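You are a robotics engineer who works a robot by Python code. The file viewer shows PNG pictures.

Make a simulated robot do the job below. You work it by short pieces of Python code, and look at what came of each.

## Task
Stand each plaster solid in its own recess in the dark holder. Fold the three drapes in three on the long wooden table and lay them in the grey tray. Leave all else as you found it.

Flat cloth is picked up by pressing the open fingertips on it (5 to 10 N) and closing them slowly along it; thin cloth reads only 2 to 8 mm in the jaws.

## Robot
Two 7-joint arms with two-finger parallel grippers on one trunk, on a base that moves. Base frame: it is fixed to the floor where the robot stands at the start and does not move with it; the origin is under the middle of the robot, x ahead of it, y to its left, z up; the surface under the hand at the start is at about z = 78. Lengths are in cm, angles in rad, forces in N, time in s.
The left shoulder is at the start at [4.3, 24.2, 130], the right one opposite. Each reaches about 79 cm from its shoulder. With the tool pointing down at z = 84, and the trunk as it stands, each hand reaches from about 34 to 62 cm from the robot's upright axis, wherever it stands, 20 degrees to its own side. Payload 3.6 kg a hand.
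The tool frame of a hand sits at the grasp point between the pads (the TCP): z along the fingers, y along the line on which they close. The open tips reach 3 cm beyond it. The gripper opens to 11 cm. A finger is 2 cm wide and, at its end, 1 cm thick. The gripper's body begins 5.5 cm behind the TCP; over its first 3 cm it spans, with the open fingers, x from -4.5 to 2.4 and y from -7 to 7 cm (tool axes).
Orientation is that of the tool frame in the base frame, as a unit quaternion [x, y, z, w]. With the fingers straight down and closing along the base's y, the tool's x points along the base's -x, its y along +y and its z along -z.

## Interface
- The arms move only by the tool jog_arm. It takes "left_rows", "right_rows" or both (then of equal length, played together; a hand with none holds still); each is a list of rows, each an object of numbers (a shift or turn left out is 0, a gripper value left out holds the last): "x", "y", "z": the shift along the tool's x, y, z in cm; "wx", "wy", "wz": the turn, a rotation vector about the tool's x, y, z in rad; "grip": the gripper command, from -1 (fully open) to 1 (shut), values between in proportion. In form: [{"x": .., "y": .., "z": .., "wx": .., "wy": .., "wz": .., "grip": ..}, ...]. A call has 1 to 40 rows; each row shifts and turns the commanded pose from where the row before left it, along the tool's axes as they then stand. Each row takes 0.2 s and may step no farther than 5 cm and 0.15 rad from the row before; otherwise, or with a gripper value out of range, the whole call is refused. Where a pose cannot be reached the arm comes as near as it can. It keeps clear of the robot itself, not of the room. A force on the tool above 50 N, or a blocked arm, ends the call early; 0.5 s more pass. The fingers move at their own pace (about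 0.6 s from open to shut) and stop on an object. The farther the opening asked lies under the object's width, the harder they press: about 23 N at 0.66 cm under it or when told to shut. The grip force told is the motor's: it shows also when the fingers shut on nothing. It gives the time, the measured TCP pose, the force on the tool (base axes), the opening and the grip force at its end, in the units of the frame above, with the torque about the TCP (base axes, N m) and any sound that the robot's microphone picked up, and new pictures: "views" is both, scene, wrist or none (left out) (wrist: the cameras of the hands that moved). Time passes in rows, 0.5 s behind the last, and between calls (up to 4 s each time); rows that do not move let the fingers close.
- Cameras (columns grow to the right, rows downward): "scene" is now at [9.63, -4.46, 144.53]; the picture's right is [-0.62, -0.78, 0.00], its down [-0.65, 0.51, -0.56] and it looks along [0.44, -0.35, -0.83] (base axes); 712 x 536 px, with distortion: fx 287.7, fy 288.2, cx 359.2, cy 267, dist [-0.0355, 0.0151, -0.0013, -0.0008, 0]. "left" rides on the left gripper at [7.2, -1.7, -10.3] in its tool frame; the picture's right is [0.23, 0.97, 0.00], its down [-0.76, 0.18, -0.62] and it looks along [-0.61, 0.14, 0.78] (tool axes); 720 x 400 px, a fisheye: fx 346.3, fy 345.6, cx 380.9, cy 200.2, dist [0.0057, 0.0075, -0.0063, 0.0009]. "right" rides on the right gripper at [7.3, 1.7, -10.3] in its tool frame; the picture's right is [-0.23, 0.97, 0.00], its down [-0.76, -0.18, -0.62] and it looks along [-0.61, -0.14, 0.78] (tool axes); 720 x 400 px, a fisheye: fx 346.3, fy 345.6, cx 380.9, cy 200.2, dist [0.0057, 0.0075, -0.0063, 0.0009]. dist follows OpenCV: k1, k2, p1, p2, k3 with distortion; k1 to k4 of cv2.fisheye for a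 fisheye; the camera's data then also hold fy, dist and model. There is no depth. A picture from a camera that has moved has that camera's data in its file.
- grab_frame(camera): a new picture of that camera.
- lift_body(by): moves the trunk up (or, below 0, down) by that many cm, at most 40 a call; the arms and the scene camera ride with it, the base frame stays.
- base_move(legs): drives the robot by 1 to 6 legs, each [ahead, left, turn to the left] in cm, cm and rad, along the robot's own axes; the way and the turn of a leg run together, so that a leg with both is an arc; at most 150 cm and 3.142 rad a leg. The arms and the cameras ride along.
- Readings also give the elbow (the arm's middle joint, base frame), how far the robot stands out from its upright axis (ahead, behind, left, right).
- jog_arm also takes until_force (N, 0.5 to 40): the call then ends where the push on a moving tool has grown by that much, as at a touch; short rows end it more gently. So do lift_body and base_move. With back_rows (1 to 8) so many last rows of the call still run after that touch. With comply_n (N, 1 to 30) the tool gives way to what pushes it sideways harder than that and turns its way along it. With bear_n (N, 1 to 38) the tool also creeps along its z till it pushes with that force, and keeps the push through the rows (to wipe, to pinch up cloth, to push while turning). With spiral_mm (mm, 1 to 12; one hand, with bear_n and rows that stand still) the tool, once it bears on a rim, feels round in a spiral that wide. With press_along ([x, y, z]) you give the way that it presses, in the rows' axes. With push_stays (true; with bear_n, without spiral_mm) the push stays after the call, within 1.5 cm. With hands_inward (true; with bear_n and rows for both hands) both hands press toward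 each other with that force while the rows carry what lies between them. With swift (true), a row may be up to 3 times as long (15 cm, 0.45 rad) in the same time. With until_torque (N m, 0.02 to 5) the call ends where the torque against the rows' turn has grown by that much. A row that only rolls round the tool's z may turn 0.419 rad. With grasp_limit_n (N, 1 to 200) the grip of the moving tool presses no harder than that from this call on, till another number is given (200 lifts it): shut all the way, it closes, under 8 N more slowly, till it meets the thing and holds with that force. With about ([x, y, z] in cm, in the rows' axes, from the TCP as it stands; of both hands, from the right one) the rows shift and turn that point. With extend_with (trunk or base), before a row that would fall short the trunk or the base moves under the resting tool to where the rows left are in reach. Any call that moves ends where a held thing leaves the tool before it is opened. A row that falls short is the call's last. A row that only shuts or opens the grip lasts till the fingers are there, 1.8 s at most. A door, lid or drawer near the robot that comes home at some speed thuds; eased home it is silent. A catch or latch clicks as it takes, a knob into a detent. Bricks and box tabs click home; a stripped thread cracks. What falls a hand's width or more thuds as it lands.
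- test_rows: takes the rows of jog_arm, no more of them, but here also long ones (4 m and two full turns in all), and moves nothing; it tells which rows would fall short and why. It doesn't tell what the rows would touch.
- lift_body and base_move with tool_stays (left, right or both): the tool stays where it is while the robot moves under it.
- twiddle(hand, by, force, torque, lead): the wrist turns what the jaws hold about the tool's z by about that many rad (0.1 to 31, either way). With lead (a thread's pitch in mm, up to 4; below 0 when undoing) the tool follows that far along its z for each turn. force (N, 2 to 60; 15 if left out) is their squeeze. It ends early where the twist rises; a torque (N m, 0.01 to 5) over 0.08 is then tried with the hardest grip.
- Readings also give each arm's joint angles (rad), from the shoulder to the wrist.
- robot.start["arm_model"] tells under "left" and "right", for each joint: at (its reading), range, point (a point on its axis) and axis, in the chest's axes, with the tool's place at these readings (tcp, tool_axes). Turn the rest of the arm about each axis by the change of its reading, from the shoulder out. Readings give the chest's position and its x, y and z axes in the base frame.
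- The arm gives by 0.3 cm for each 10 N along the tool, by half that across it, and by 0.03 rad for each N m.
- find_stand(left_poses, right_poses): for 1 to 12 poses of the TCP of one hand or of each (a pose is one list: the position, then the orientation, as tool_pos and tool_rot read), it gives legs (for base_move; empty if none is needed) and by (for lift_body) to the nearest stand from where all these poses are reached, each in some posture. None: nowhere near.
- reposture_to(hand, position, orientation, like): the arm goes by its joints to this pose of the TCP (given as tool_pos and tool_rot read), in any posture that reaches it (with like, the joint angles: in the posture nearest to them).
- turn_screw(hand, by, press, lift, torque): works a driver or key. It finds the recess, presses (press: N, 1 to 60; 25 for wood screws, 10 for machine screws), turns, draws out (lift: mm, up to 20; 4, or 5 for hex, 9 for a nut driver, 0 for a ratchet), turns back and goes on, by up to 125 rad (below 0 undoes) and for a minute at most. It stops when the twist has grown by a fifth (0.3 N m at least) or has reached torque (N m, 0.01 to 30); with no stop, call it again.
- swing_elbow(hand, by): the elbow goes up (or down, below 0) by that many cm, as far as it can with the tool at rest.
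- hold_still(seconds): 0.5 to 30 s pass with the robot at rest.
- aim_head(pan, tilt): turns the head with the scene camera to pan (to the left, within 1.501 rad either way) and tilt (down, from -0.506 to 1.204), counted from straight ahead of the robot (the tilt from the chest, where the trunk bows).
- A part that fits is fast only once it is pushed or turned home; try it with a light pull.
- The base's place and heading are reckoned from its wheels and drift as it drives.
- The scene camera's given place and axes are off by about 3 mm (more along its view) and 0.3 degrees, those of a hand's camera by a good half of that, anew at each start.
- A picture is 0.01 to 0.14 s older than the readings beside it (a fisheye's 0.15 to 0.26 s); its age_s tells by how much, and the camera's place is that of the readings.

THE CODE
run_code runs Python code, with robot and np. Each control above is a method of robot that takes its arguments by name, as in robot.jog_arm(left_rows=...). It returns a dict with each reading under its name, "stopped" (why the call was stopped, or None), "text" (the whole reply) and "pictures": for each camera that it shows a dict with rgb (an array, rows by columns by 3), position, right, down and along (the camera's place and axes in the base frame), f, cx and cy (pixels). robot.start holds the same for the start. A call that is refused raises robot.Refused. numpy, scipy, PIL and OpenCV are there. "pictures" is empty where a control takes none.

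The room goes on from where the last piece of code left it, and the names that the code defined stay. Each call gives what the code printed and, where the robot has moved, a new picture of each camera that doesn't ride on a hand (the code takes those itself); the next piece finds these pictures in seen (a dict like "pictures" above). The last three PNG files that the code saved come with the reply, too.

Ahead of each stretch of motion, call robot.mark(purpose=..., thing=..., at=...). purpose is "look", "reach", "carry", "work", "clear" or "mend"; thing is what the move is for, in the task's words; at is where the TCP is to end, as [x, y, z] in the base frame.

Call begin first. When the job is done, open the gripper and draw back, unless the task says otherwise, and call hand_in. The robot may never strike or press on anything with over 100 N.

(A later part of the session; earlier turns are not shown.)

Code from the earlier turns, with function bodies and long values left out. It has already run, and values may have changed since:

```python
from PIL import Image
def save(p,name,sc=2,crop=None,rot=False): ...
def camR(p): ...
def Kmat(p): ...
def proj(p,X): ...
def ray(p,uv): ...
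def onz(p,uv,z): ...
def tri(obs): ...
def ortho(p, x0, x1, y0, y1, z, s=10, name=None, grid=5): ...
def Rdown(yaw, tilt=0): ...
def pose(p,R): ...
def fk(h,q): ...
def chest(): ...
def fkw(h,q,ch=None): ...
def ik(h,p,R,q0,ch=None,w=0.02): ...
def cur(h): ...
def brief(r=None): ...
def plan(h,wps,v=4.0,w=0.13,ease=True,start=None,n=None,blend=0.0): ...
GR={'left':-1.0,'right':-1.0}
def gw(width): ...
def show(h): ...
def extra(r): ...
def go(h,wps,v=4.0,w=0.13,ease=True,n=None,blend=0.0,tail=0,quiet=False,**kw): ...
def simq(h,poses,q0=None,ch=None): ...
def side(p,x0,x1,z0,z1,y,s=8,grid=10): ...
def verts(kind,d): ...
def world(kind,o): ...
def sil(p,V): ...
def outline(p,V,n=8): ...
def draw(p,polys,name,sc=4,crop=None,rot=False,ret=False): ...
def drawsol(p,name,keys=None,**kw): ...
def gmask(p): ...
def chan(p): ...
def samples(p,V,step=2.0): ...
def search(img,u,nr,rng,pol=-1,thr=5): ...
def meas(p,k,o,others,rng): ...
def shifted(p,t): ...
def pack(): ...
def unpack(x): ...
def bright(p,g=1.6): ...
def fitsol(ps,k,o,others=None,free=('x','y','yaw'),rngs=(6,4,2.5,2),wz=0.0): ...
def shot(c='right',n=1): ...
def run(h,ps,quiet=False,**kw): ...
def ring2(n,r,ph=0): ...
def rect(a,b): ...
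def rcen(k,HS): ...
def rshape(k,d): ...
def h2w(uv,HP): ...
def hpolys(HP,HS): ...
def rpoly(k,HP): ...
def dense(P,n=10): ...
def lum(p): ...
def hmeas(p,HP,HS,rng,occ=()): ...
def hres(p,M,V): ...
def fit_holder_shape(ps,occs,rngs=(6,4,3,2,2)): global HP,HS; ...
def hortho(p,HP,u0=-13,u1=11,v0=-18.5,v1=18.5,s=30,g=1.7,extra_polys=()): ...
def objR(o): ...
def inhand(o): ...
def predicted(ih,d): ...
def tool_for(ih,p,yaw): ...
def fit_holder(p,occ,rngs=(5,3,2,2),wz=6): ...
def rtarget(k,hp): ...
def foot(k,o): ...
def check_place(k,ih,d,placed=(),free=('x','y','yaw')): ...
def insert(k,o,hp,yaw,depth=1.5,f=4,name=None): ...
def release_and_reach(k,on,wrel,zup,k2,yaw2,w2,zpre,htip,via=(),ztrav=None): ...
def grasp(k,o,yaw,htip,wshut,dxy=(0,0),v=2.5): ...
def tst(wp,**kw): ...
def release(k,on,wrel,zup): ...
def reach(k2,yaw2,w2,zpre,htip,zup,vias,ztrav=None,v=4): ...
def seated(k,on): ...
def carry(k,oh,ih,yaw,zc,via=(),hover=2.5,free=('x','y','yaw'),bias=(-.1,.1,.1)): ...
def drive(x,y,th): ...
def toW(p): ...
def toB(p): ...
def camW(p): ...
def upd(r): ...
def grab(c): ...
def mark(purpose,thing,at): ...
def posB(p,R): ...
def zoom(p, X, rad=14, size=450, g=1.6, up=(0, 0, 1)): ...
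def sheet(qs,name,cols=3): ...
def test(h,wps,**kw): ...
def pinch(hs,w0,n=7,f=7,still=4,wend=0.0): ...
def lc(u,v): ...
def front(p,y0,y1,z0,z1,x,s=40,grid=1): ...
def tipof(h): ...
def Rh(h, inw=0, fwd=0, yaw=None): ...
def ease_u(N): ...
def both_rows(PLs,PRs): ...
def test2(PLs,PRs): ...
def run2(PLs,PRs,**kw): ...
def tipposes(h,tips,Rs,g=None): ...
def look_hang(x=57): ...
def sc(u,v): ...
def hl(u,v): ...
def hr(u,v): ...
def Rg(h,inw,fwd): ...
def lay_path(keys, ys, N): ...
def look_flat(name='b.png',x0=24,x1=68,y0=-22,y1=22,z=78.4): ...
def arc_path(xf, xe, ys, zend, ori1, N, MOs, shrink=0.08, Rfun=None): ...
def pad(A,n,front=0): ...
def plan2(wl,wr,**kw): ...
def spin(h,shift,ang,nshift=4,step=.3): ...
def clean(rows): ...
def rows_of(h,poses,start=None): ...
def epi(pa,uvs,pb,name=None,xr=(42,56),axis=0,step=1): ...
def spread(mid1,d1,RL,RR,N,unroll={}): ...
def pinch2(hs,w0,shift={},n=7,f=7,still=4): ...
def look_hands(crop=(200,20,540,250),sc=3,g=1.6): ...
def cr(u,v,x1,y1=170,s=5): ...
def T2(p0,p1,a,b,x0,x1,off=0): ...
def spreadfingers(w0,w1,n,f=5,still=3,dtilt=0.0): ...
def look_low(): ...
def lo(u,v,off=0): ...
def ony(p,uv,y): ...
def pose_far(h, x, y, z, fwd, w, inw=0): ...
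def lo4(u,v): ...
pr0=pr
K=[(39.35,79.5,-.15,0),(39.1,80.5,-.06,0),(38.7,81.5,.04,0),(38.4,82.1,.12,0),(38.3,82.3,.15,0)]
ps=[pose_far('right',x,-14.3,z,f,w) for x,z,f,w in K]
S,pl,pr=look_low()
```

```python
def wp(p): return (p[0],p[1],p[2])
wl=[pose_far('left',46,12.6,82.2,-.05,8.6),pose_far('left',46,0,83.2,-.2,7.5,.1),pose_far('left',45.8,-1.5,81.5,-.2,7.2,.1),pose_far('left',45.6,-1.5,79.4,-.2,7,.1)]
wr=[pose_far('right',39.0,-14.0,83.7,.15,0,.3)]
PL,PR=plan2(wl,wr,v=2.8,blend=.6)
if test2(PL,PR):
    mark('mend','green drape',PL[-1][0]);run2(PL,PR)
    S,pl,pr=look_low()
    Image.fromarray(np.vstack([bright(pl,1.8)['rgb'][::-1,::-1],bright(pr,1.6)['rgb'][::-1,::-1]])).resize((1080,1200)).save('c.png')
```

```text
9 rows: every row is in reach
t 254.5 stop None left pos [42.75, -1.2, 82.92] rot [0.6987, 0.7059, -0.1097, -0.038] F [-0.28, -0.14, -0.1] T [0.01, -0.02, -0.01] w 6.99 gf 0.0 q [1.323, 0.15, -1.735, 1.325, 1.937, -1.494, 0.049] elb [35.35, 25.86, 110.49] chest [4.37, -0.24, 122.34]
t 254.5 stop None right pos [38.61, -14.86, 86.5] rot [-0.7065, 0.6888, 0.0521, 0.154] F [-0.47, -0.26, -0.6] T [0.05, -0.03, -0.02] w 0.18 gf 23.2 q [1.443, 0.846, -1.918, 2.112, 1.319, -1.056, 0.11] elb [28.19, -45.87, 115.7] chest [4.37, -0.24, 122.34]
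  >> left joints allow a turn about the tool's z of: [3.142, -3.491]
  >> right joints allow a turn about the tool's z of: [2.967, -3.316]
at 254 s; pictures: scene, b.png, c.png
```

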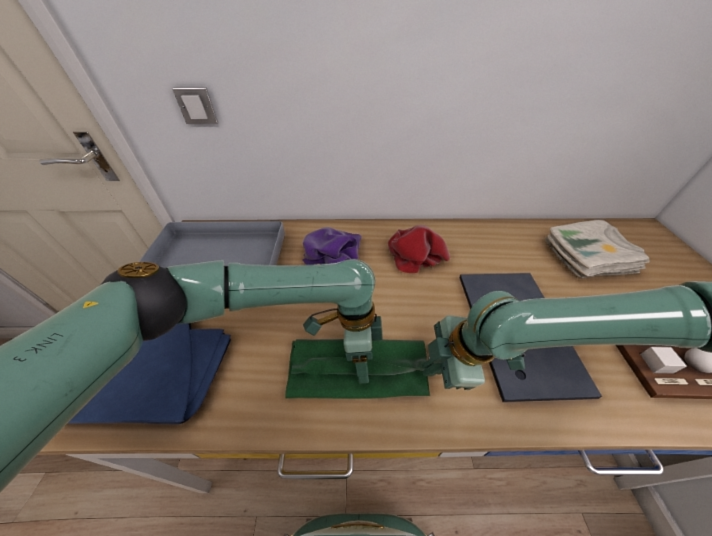

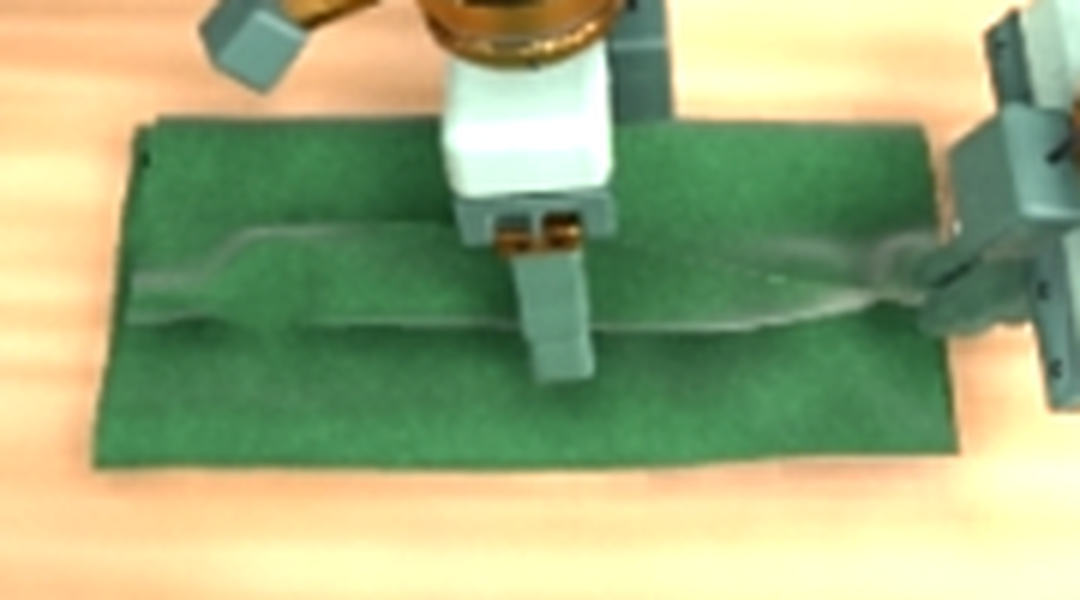

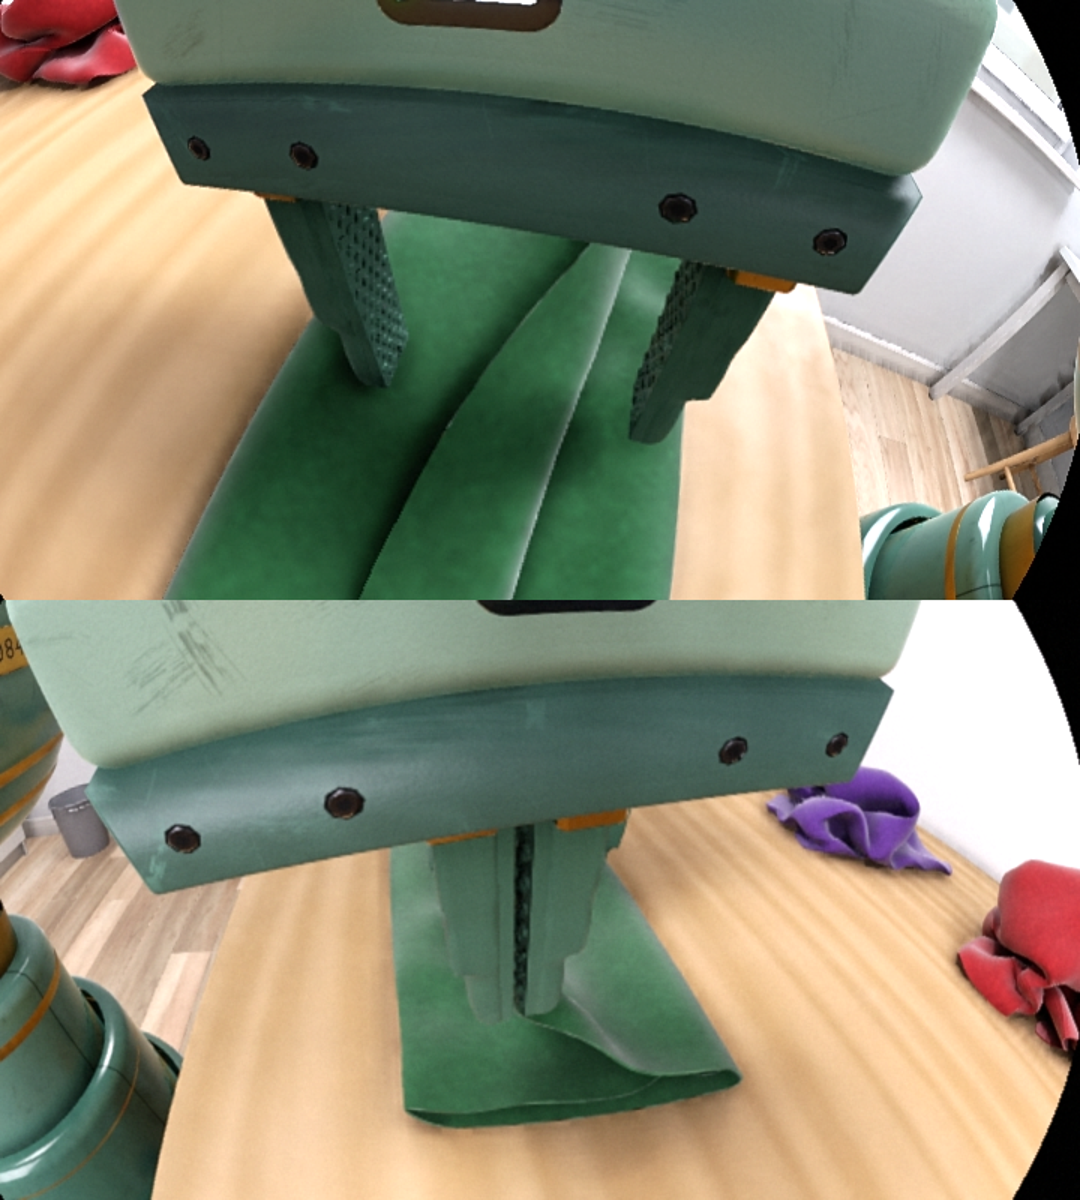

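```python
wl=[pose_far('left',44,-1.5,79.2,-.25,5.8,.1),pose_far('left',41.8,-1.2,79.2,-.25,4.4,.08),pose_far('left',40.3,0,79.2,-.22,3.6,.05)]
wr=[pose_far('right',38.2,-14.2,82.2,.15,0,.3)]
PL,PR=plan2(wl,wr,v=1.1,blend=.6)
def look_low2():
    S,pl,pr=look_low()
    Image.fromarray(np.vstack([bright(pl,1.8)['rgb'][::-1,::-1],bright(pr,1.6)['rgb'][::-1,::-1]])).resize((1080,1200)).save('c.png');return S,pl,pr
if test2(PL,PR):
    mark('mend','green drape',PL[-1][0]);run2(PL,PR)
    S,pl,pr=look_low2()
```

```text
6 rows: every row is in reach
t 256.3 stop None left pos [39.22, 0.15, 82.51] rot [0.6994, 0.7057, -0.0961, -0.0599] F [0.03, -0.2, -0.4] T [0.03, 0.03, -0.01] w 3.48 gf 0.0 q [1.33, 0.195, -1.789, 1.477, 1.909, -1.504, 0.175] elb [35.25, 27.29, 110.6] chest [4.36, -0.25, 122.34]
t 256.3 stop None right pos [37.79, -15.13, 85.04] rot [-0.7063, 0.6878, 0.0534, 0.1589] F [-0.33, -0.55, -0.6] T [0.08, -0.03, -0.01] w 0.18 gf 23.1 q [1.396, 0.857, -1.923, 2.112, 1.244, -1.028, 0.12] elb [27.61, -46.16, 114.7] chest [4.36, -0.25, 122.34]
  >> left joints allow a turn about the tool's z of: [3.316, -3.316]
  >> right joints allow a turn about the tool's z of: [2.967, -3.491]
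at 256 s; pictures: scene, b.png, c.png
```

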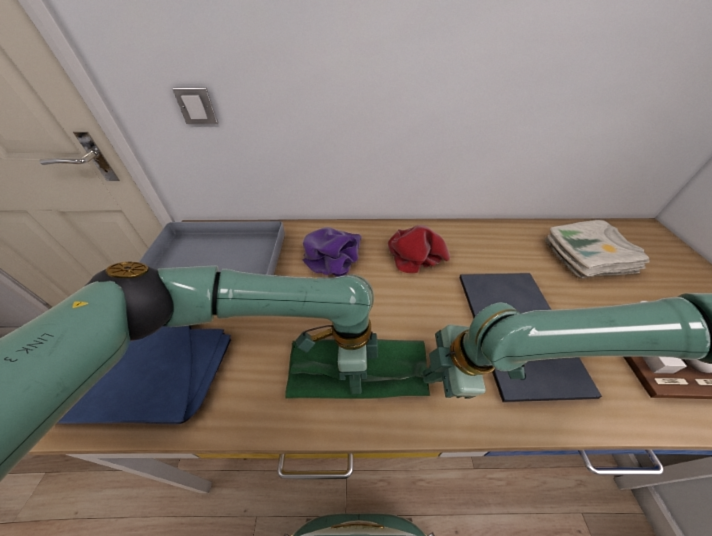

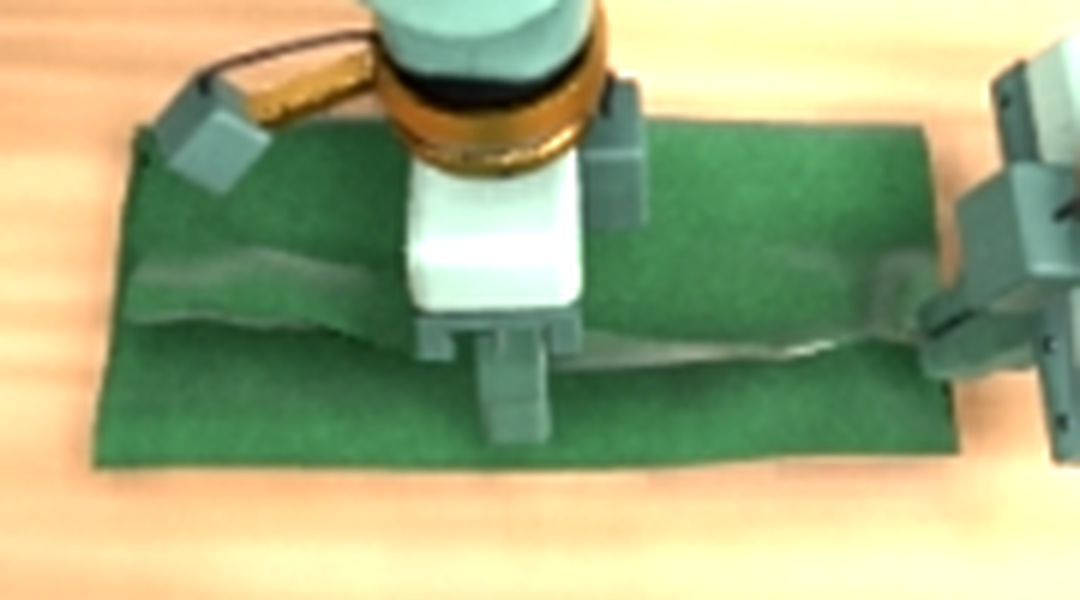

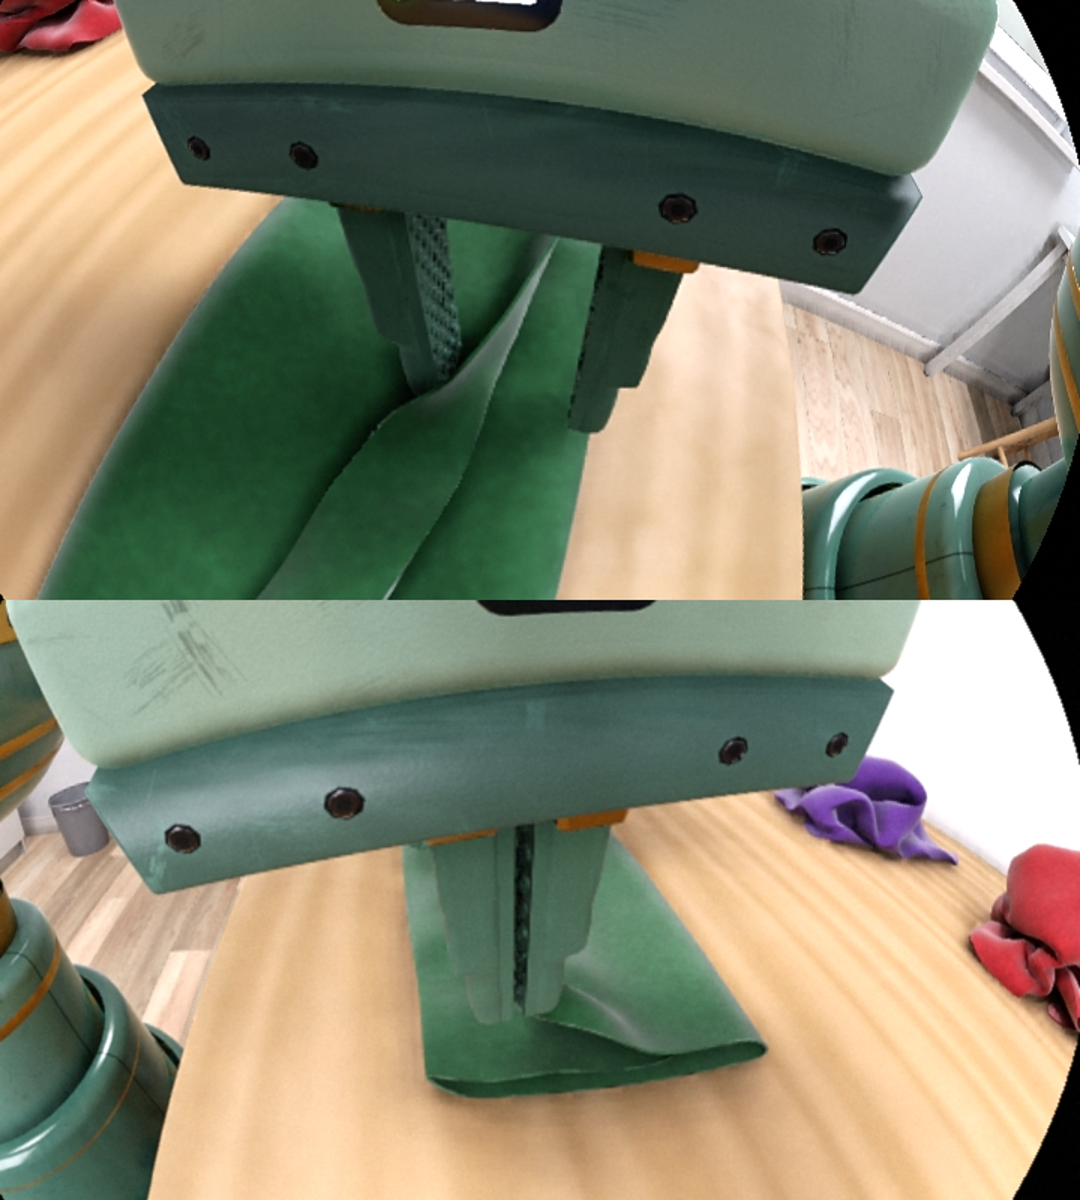

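```python
wl=[pose_far('left',39.0,1.5,79.2,-.2,3.2,0),pose_far('left',38.7,5,79.2,-.2,3.0,-.05),pose_far('left',38.7,12.5,79.2,-.2,3.0,-.05)]
wr=[pose_far('right',37.6,-14.4,80.9,.35,0,.15)]
PL,PR=plan2(wl,wr,v=1.5,blend=.6)
if test2(PL,PR):
    mark('mend','green drape',PL[-1][0]);run2(PL,PR)
    S,pl,pr=look_low2()
```

```text
10 rows: every row is in reach
t 258.5 stop None left pos [37.84, 12.41, 82.47] rot [0.7049, 0.7023, -0.0507, -0.0859] F [-0.38, -0.15, -0.4] T [0.02, -0.02, -0.01] w 2.89 gf 0.1 q [1.384, 0.508, -1.871, 1.759, 1.838, -1.541, 0.18] elb [33.33, 36.71, 112.61] chest [4.39, -0.2, 122.24]
t 258.5 stop None right pos [36.56, -14.8, 83.72] rot [-0.703, 0.6857, -0.0687, 0.1758] F [-0.53, -0.57, -0.5] T [0.07, -0.07, 0.01] w 0.18 gf 22.8 q [1.316, 0.784, -1.962, 2.213, 0.92, -1.323, 0.518] elb [28.27, -44.45, 112.31] chest [4.39, -0.2, 122.24]
  >> left joints allow a turn about the tool's z of: [3.316, -3.142]
  >> right joints allow a turn about the tool's z of: [3.665, -4.014]
at 259 s; pictures: scene, b.png, c.png
```

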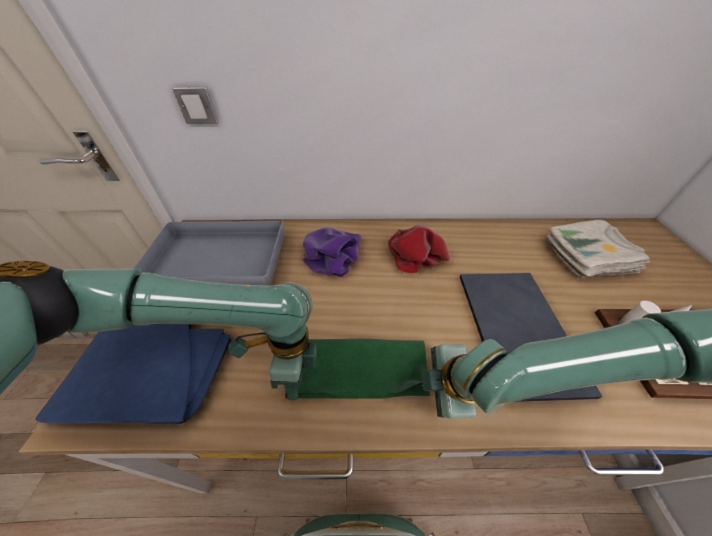

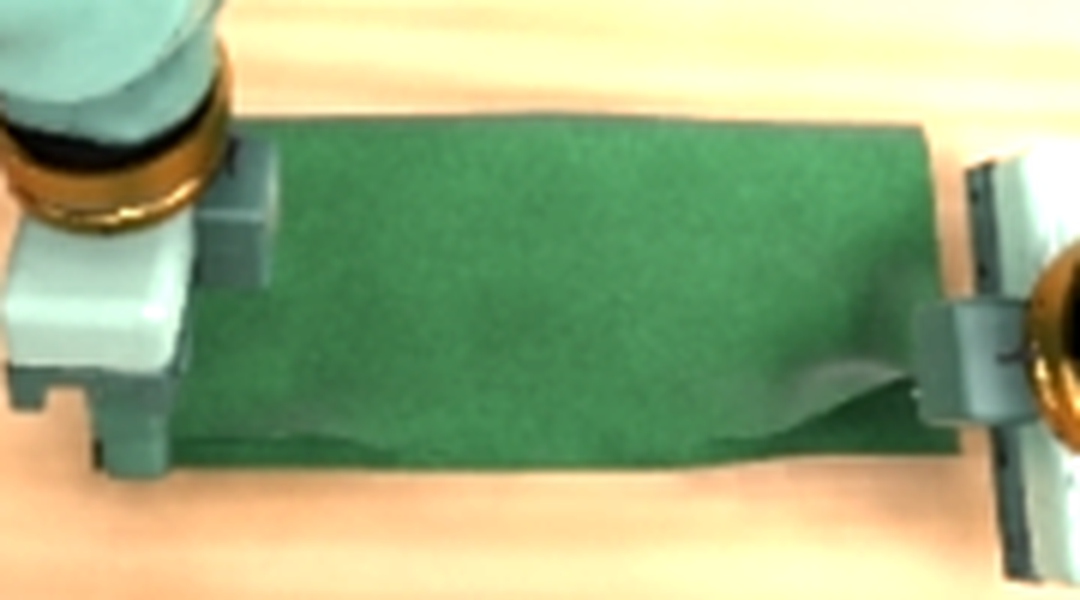

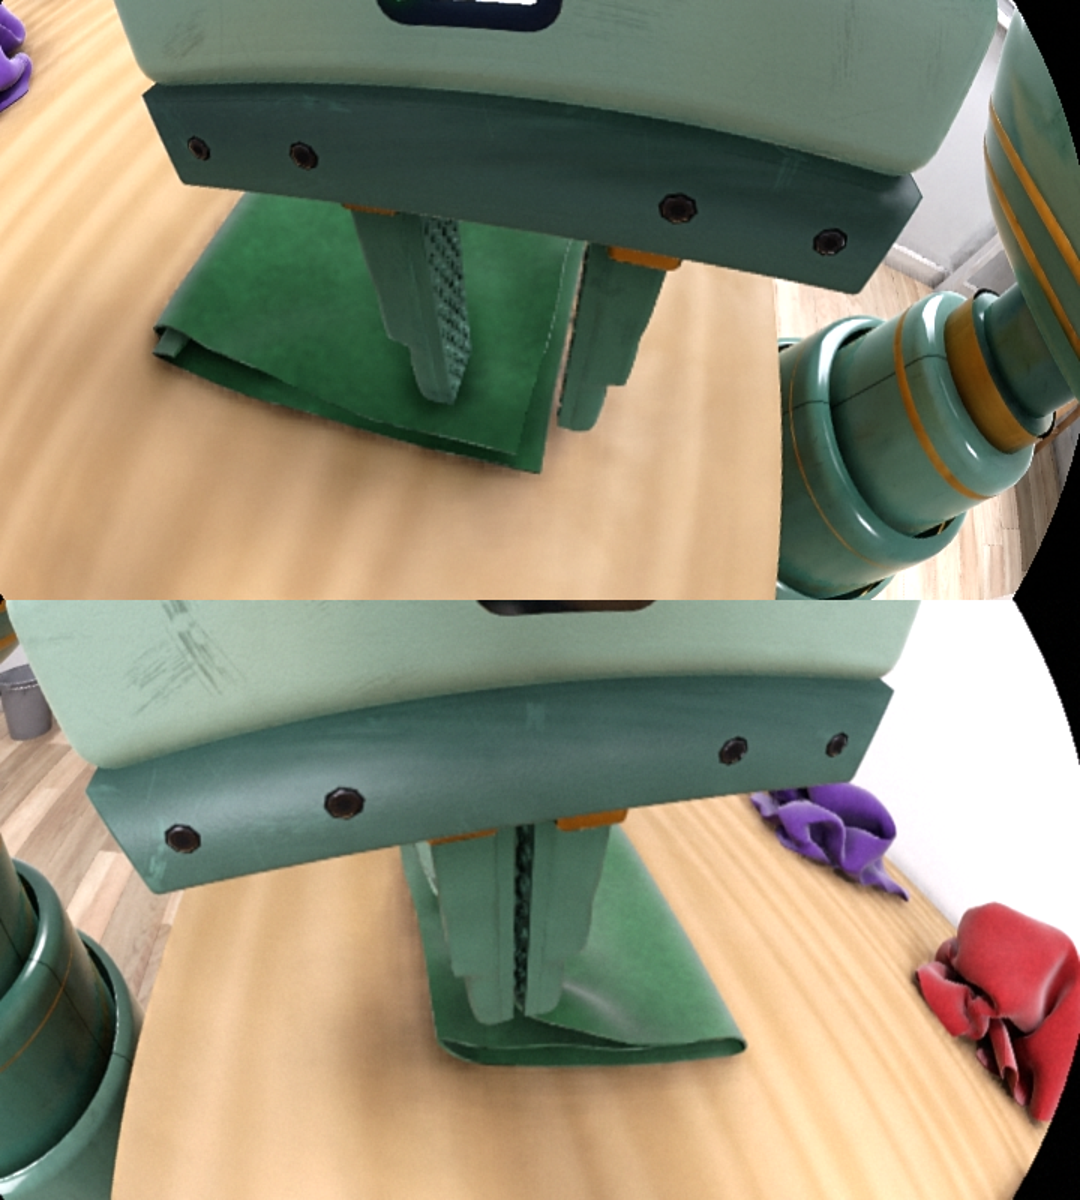

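```python
wl=[pose_far('left',38.7,12.5,81.5,-.15,3.2,-.03),([42,12.2,86.0],Rh('left'),gw(5.5)),([42,12.2,85.0],None,None)]
wr=[pose_far('right',37.4,-14.4,80.8,.35,1.5,.15),pose_far('right',37.2,-14.4,82.5,.25,3,.1),([42,-13.2,86.0],Rh('right'),gw(5.5)),([42,-13.2,85.0],None,None)]
PL,PR=plan2(wl,wr,v=2.2,blend=.6)
p,R=cur('right');PR=[(p,R,gw(1.2)),(p,R,gw(1.5))]+PR;p,R=cur('left');PL=[(p+[0,0,.2],R,GR['left']),(p+[0,0,.4],R,GR['left'])]+PL
PR=[(a,b,min(g,gw(1.2))) for a,b,g in PR]
if test2(PL,PR):
    mark('reach','green drape',PL[-1][0]);r=run2(PL,PR)
    S,pl,pr=look_low2()
print(r['text'])
```

```text
9 rows: every row is in reach
t 260.9 stop None left pos [42.07, 12.17, 84.99] rot [0.7097, 0.7045, -0.0002, -0.003] F [-0.38, -0.15, -0.9] T [0.02, -0.04, 0.0] w 5.56 gf 0.0 q [1.422, 0.548, -1.824, 1.808, 1.677, -1.492, 0.195] elb [33.16, 37.89, 113.92] chest [4.4, -0.21, 122.24]
t 260.9 stop None right pos [42.09, -13.24, 84.96] rot [-0.7045, 0.7097, 0.0001, 0.001] F [0.05, -0.4, -0.1] T [0.04, 0.02, -0.01] w 5.46 gf 0.1 q [1.482, 0.557, -1.904, 1.822, 1.674, -1.412, 0.194] elb [33.5, -38.52, 115.41] chest [4.4, -0.21, 122.24]
  >> left joints allow a turn about the tool's z of: [3.142, -2.793]
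  >> right joints allow a turn about the tool's z of: [2.793, -3.142]
time: 260.9
left_tool_pos: [49.99, 25.75, 84.99]
left_tool_rot: [0.754, 0.657, 0.0, -0.003]
left_force: [-0.4, -0.1, -0.9]
left_torque: [0.01, -0.04, 0.0]
left_gripper_width: 5.56
left_grip_force: 0.0
left_joint angles: [1.422, 0.548, -1.824, 1.808, 1.677, -1.492, 0.195]
left_elbow: [44.49, 52.41, 113.92]
right_tool_pos: [46.72, 0.56, 84.96]
right_tool_rot: [-0.657, 0.754, 0.0, 0.001]
right_force: [0.0, -0.4, -0.1]
right_torque: [0.04, 0.01, -0.01]
right_gripper_width: 5.46
right_grip_force: 0.1
right_joint angles: [1.482, 0.557, -1.904, 1.822, 1.674, -1.412, 0.194]
right_elbow: [34.92, -23.4, 115.41]
left joints allow a turn about the tool's z of: [3.142, -2.793]
right joints allow a turn about the tool's z of: [2.793, -3.142]
trunk travel left (down, up): [-33.6, 42.7]
robot x, y, heading: [6.7, 19.16, -0.13]
stands out: [47.0, 30.0, 45.0, 45.0]
chest position: [11.04, 18.36, 122.24]
chest axes: [[0.9848, -0.1278, -0.118], [0.1287, 0.9917, -0.0001], [0.117, -0.0151, 0.993]]
head pan, tilt: [-0.002, 0.799]
at 261 s; pictures: scene, b.png, c.png
```

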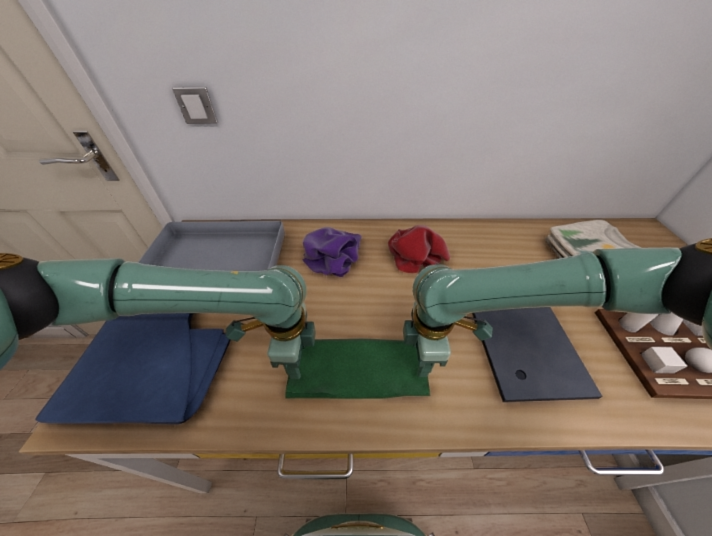

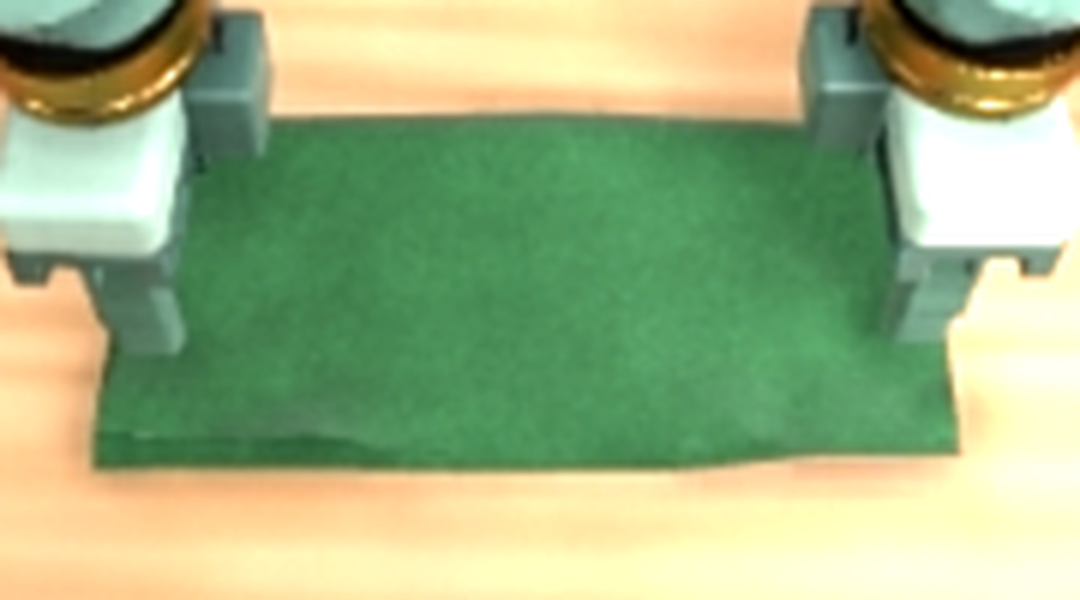

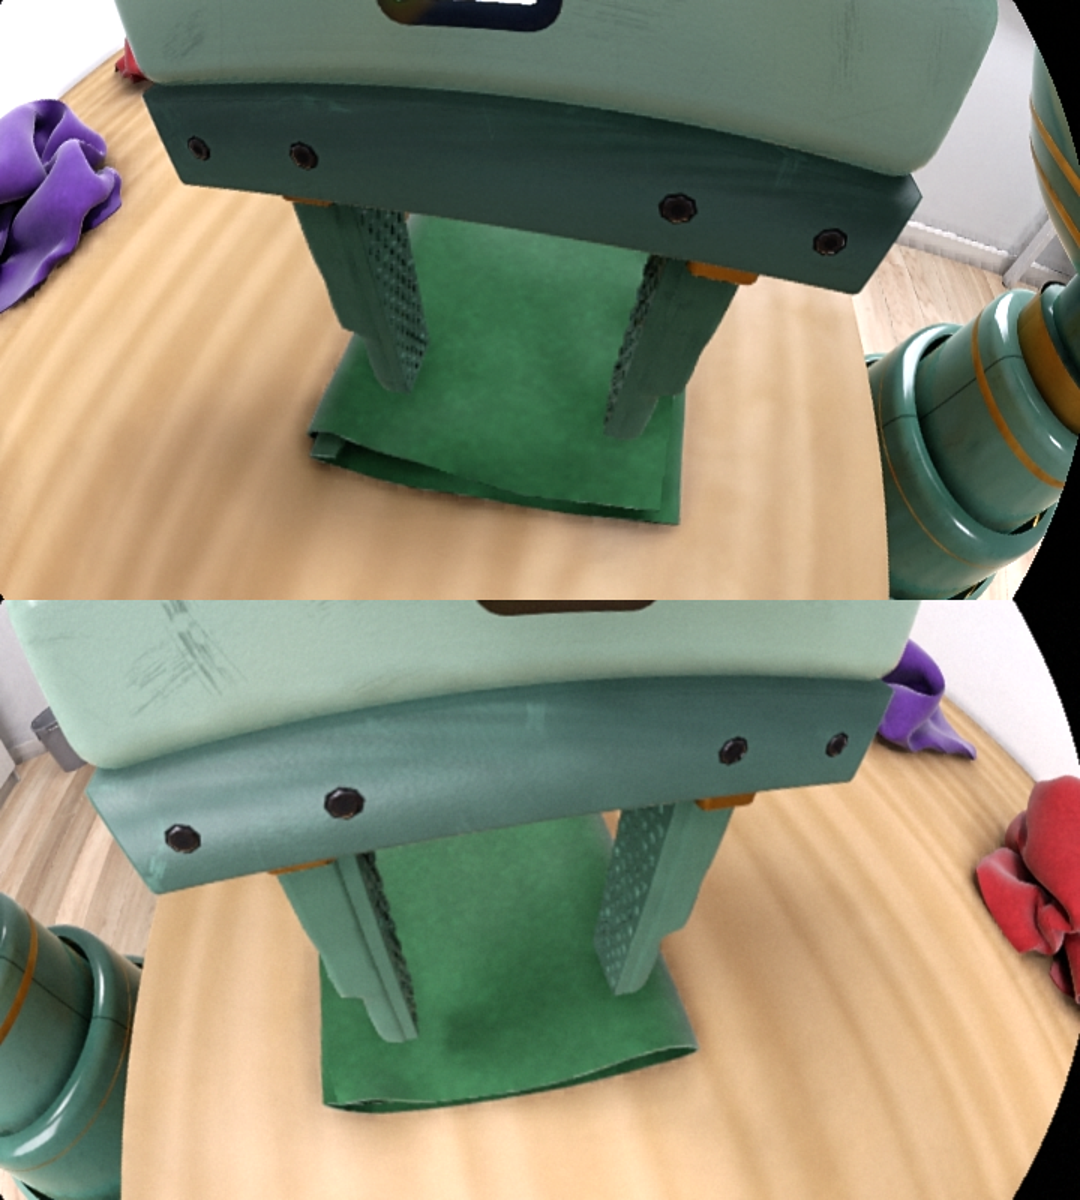

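```python
PL,PR=plan2([([42,12.2,81.9],Rh('left'),gw(5.5))],[([42,-13.2,81.8],Rh('right'),gw(5.5))],v=1.8)
mark('reach','green drape',PL[-1][0]);run2(PL,PR)
pinch2(['left','right'],5.5,n=9,f=8,still=4)
S,pl,pr=look_low()
```

```text
t 262.4 stop None left pos [41.97, 12.15, 81.86] rot [0.7057, 0.7085, -0.0009, 0.0011] F [-0.06, -0.31, -0.4] T [0.05, 0.02, 0.0] w 5.46 gf 0.0 q [1.351, 0.532, -1.831, 1.749, 1.599, -1.435, 0.168] elb [32.72, 37.4, 111.98] chest [4.4, -0.21, 122.24]
t 262.4 stop None right pos [41.96, -13.27, 81.84] rot [-0.7065, 0.7077, 0.0001, 0.001] F [0.24, -0.27, -0.1] T [0.02, 0.03, 0.0] w 5.49 gf 0.1 q [1.412, 0.536, -1.911, 1.758, 1.604, -1.365, 0.155] elb [33.3, -37.93, 113.41] chest [4.4, -0.21, 122.24]
  >> left joints allow a turn about the tool's z of: [3.142, -2.793]
  >> right joints allow a turn about the tool's z of: [2.793, -3.142]
t 267.3 stop None left pos [41.95, 12.11, 81.56] rot [0.7067, 0.7075, 0.0001, 0.002] F [-1.34, -0.58, 7.2] T [0.06, 0.06, -0.01] w 1.12 gf 22.9 q [1.344, 0.527, -1.831, 1.74, 1.588, -1.433, 0.166] elb [32.72, 37.23, 111.69] chest [4.29, -0.25, 122.23]
t 267.3 stop None right pos [41.96, -13.15, 81.59] rot [-0.7081, 0.7062, -0.0009, 0.0011] F [2.0, 0.16, 7.7] T [0.03, 0.01, -0.02] w 1.22 gf 22.2 q [1.405, 0.529, -1.911, 1.747, 1.6, -1.363, 0.152] elb [33.26, -37.75, 113.2] chest [4.29, -0.25, 122.23]
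  >> left_mean force: [-0.22, -0.2, 7.24]
  >> right_mean force: [0.44, -0.5, 7.54]
  >> left joints allow a turn about the tool's z of: [3.142, -2.793]
  >> right joints allow a turn about the tool's z of: [2.793, -3.142]
at 267 s; pictures: scene, c.png, b.png
```

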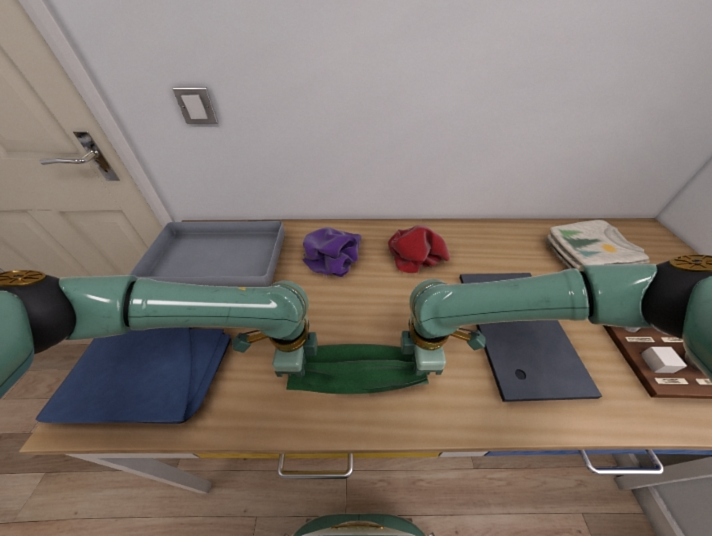

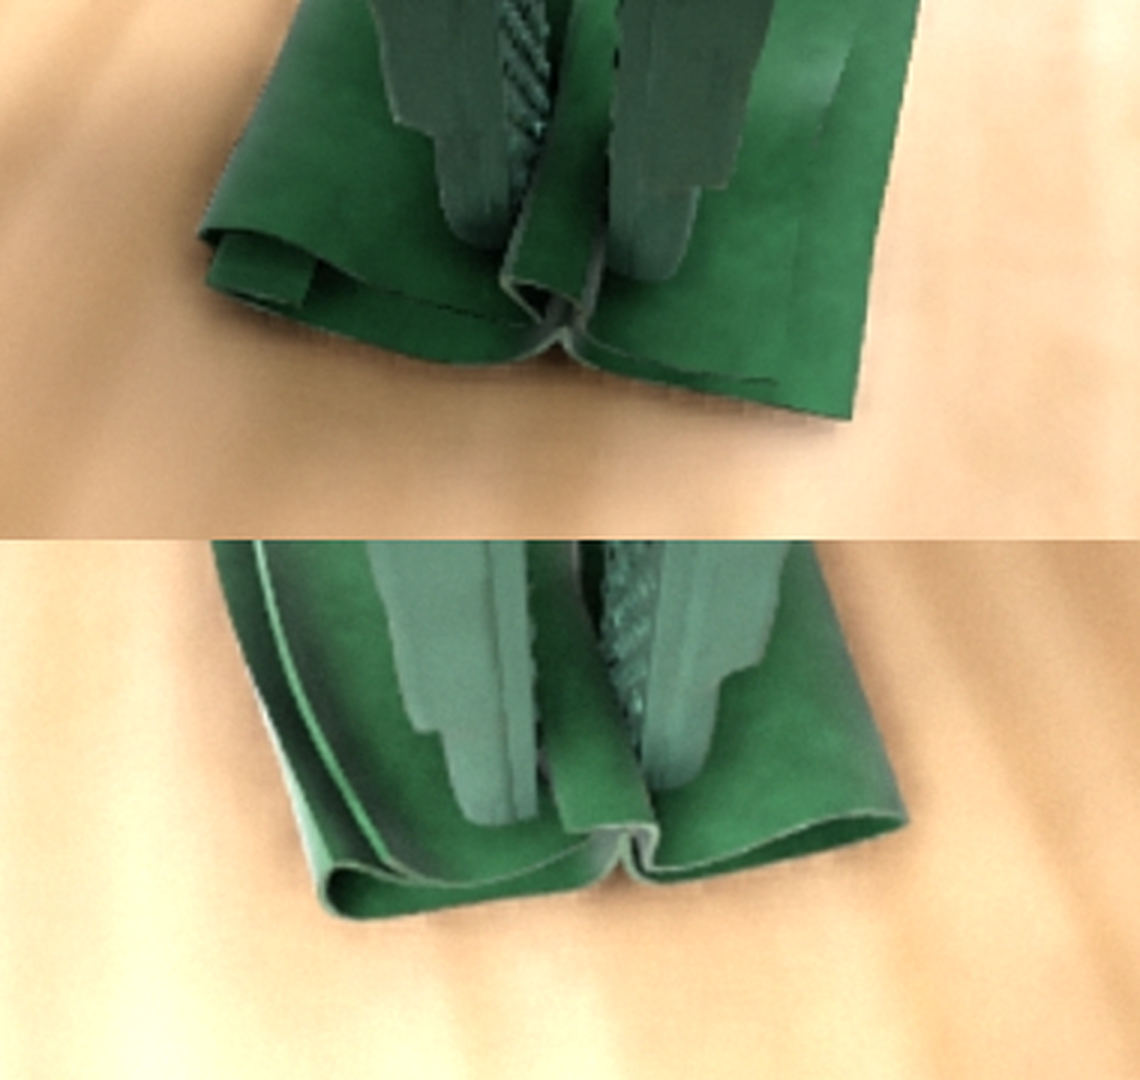

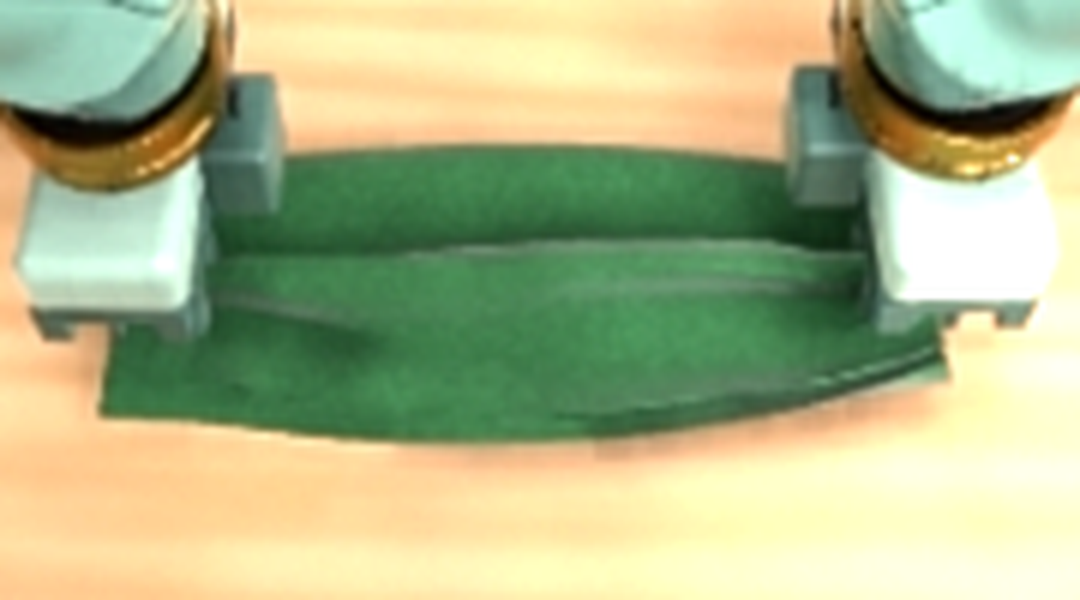

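```python
PL,PR=plan2([([42,12.1,84],Rh('left')),([44,12.1,89],Rh('left',0,.05))],[([42,-13.1,84],Rh('right')),([44,-13.1,89],Rh('right',0,.05))],v=1.8,blend=.5)
if test2(PL,PR):
    mark('carry','green drape',PL[-1][0]);run2(PL,PR)
S,pl,pr=look_low()
def fs(ps_l,ps_r):
    f=lambda p,R:[float(x) for x in np.r_[posB(p,R)[0],posB(p,R)[1]]]
    return robot.find_stand(left_poses=[f(*p) for p in ps_l],right_poses=[f(*p) for p in ps_r])
```

```text
6 rows: every row is in reach
t 268.9 stop None left pos [44.04, 12.16, 88.65] rot [0.7075, 0.7063, 0.0151, 0.0171] F [-0.17, -0.22, -0.6] T [0.01, 0.01, -0.03] w 1.01 gf 21.2 q [1.492, 0.564, -1.791, 1.833, 1.723, -1.536, 0.209] elb [33.53, 38.23, 116.0] chest [4.42, -0.25, 122.22]
t 268.9 stop None right pos [44.0, -13.2, 88.65] rot [-0.7073, 0.7065, -0.0182, 0.0132] F [0.03, -0.2, -0.4] T [0.03, 0.01, -0.02] w 1.12 gf 20.7 q [1.557, 0.562, -1.874, 1.84, 1.733, -1.471, 0.199] elb [33.9, -38.66, 117.52] chest [4.42, -0.25, 122.22]
  >> left joints allow a turn about the tool's z of: [3.142, -2.793]
  >> right joints allow a turn about the tool's z of: [2.793, -3.142]
at 270 s; pictures: scene, c.png, b.png
```

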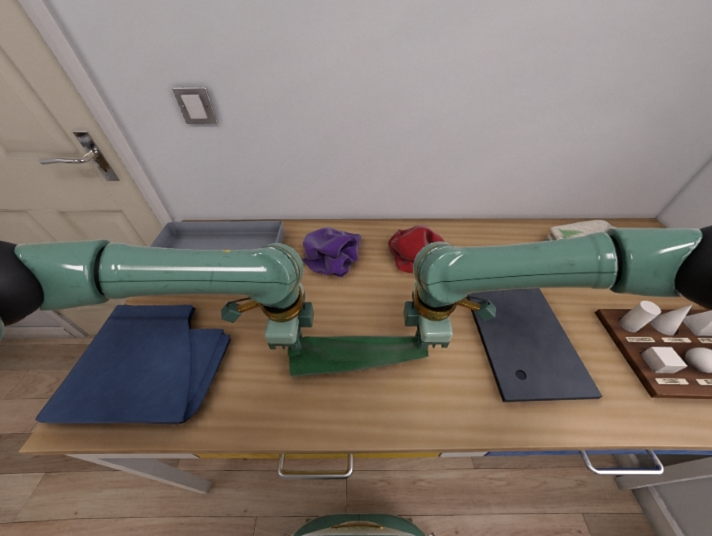

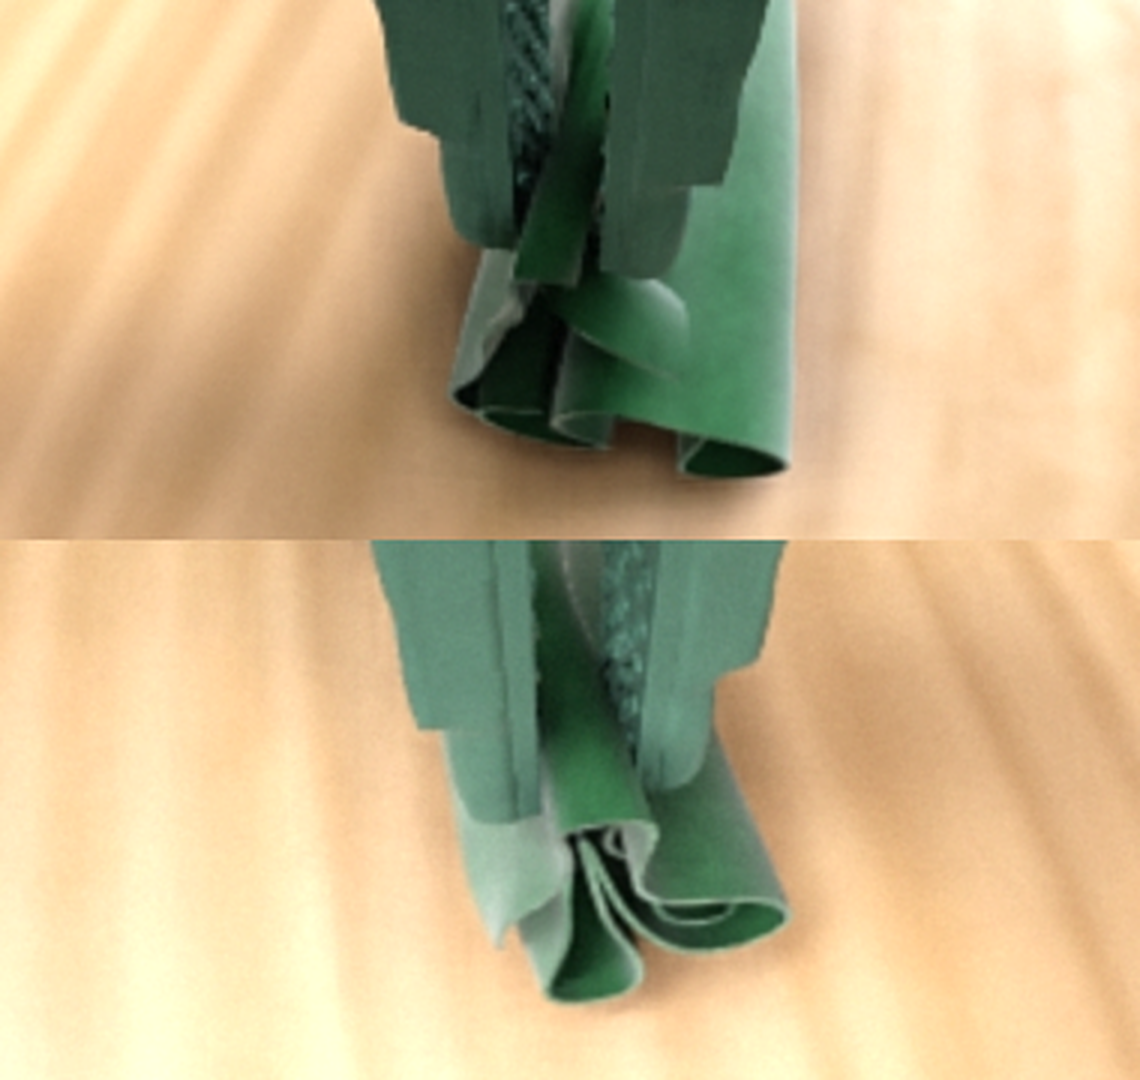

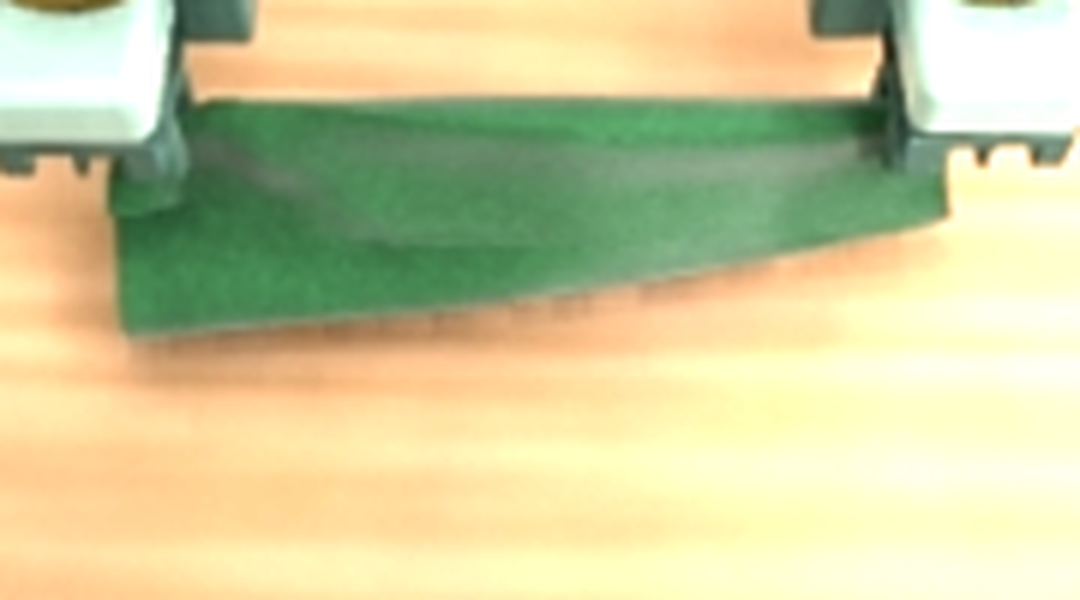

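```python
PL,PR=plan2([([42.6,12.15,85],Rh('left')),([42.2,12.15,82.3],Rh('left'))],[([42.6,-13.15,85],Rh('right')),([42.2,-13.15,82.3],Rh('right'))],v=1.4,blend=.5)
if test2(PL,PR):
    mark('mend','green drape',PL[-1][0]);run2(PL,PR)
S,pl,pr=look_low()
```

```text
7 rows: every row is in reach
t 271.4 stop None left pos [42.23, 12.19, 82.32] rot [0.7061, 0.7081, 0.004, -0.0003] F [0.24, -0.27, 1.0] T [0.05, 0.04, -0.02] w 1.01 gf 20.8 q [1.36, 0.531, -1.824, 1.751, 1.607, -1.456, 0.176] elb [32.85, 37.32, 112.19] chest [4.41, -0.24, 122.23]
t 271.4 stop None right pos [42.22, -13.06, 82.27] rot [-0.7075, 0.7067, -0.0029, 0.0022] F [0.05, -0.4, 0.0] T [0.08, 0.02, -0.02] w 1.12 gf 20.1 q [1.414, 0.534, -1.901, 1.759, 1.609, -1.381, 0.161] elb [33.31, -37.84, 113.49] chest [4.41, -0.24, 122.23]
  >> left joints allow a turn about the tool's z of: [3.142, -2.793]
  >> right joints allow a turn about the tool's z of: [2.793, -3.142]
at 272 s; pictures: scene, c.png, b.png
```

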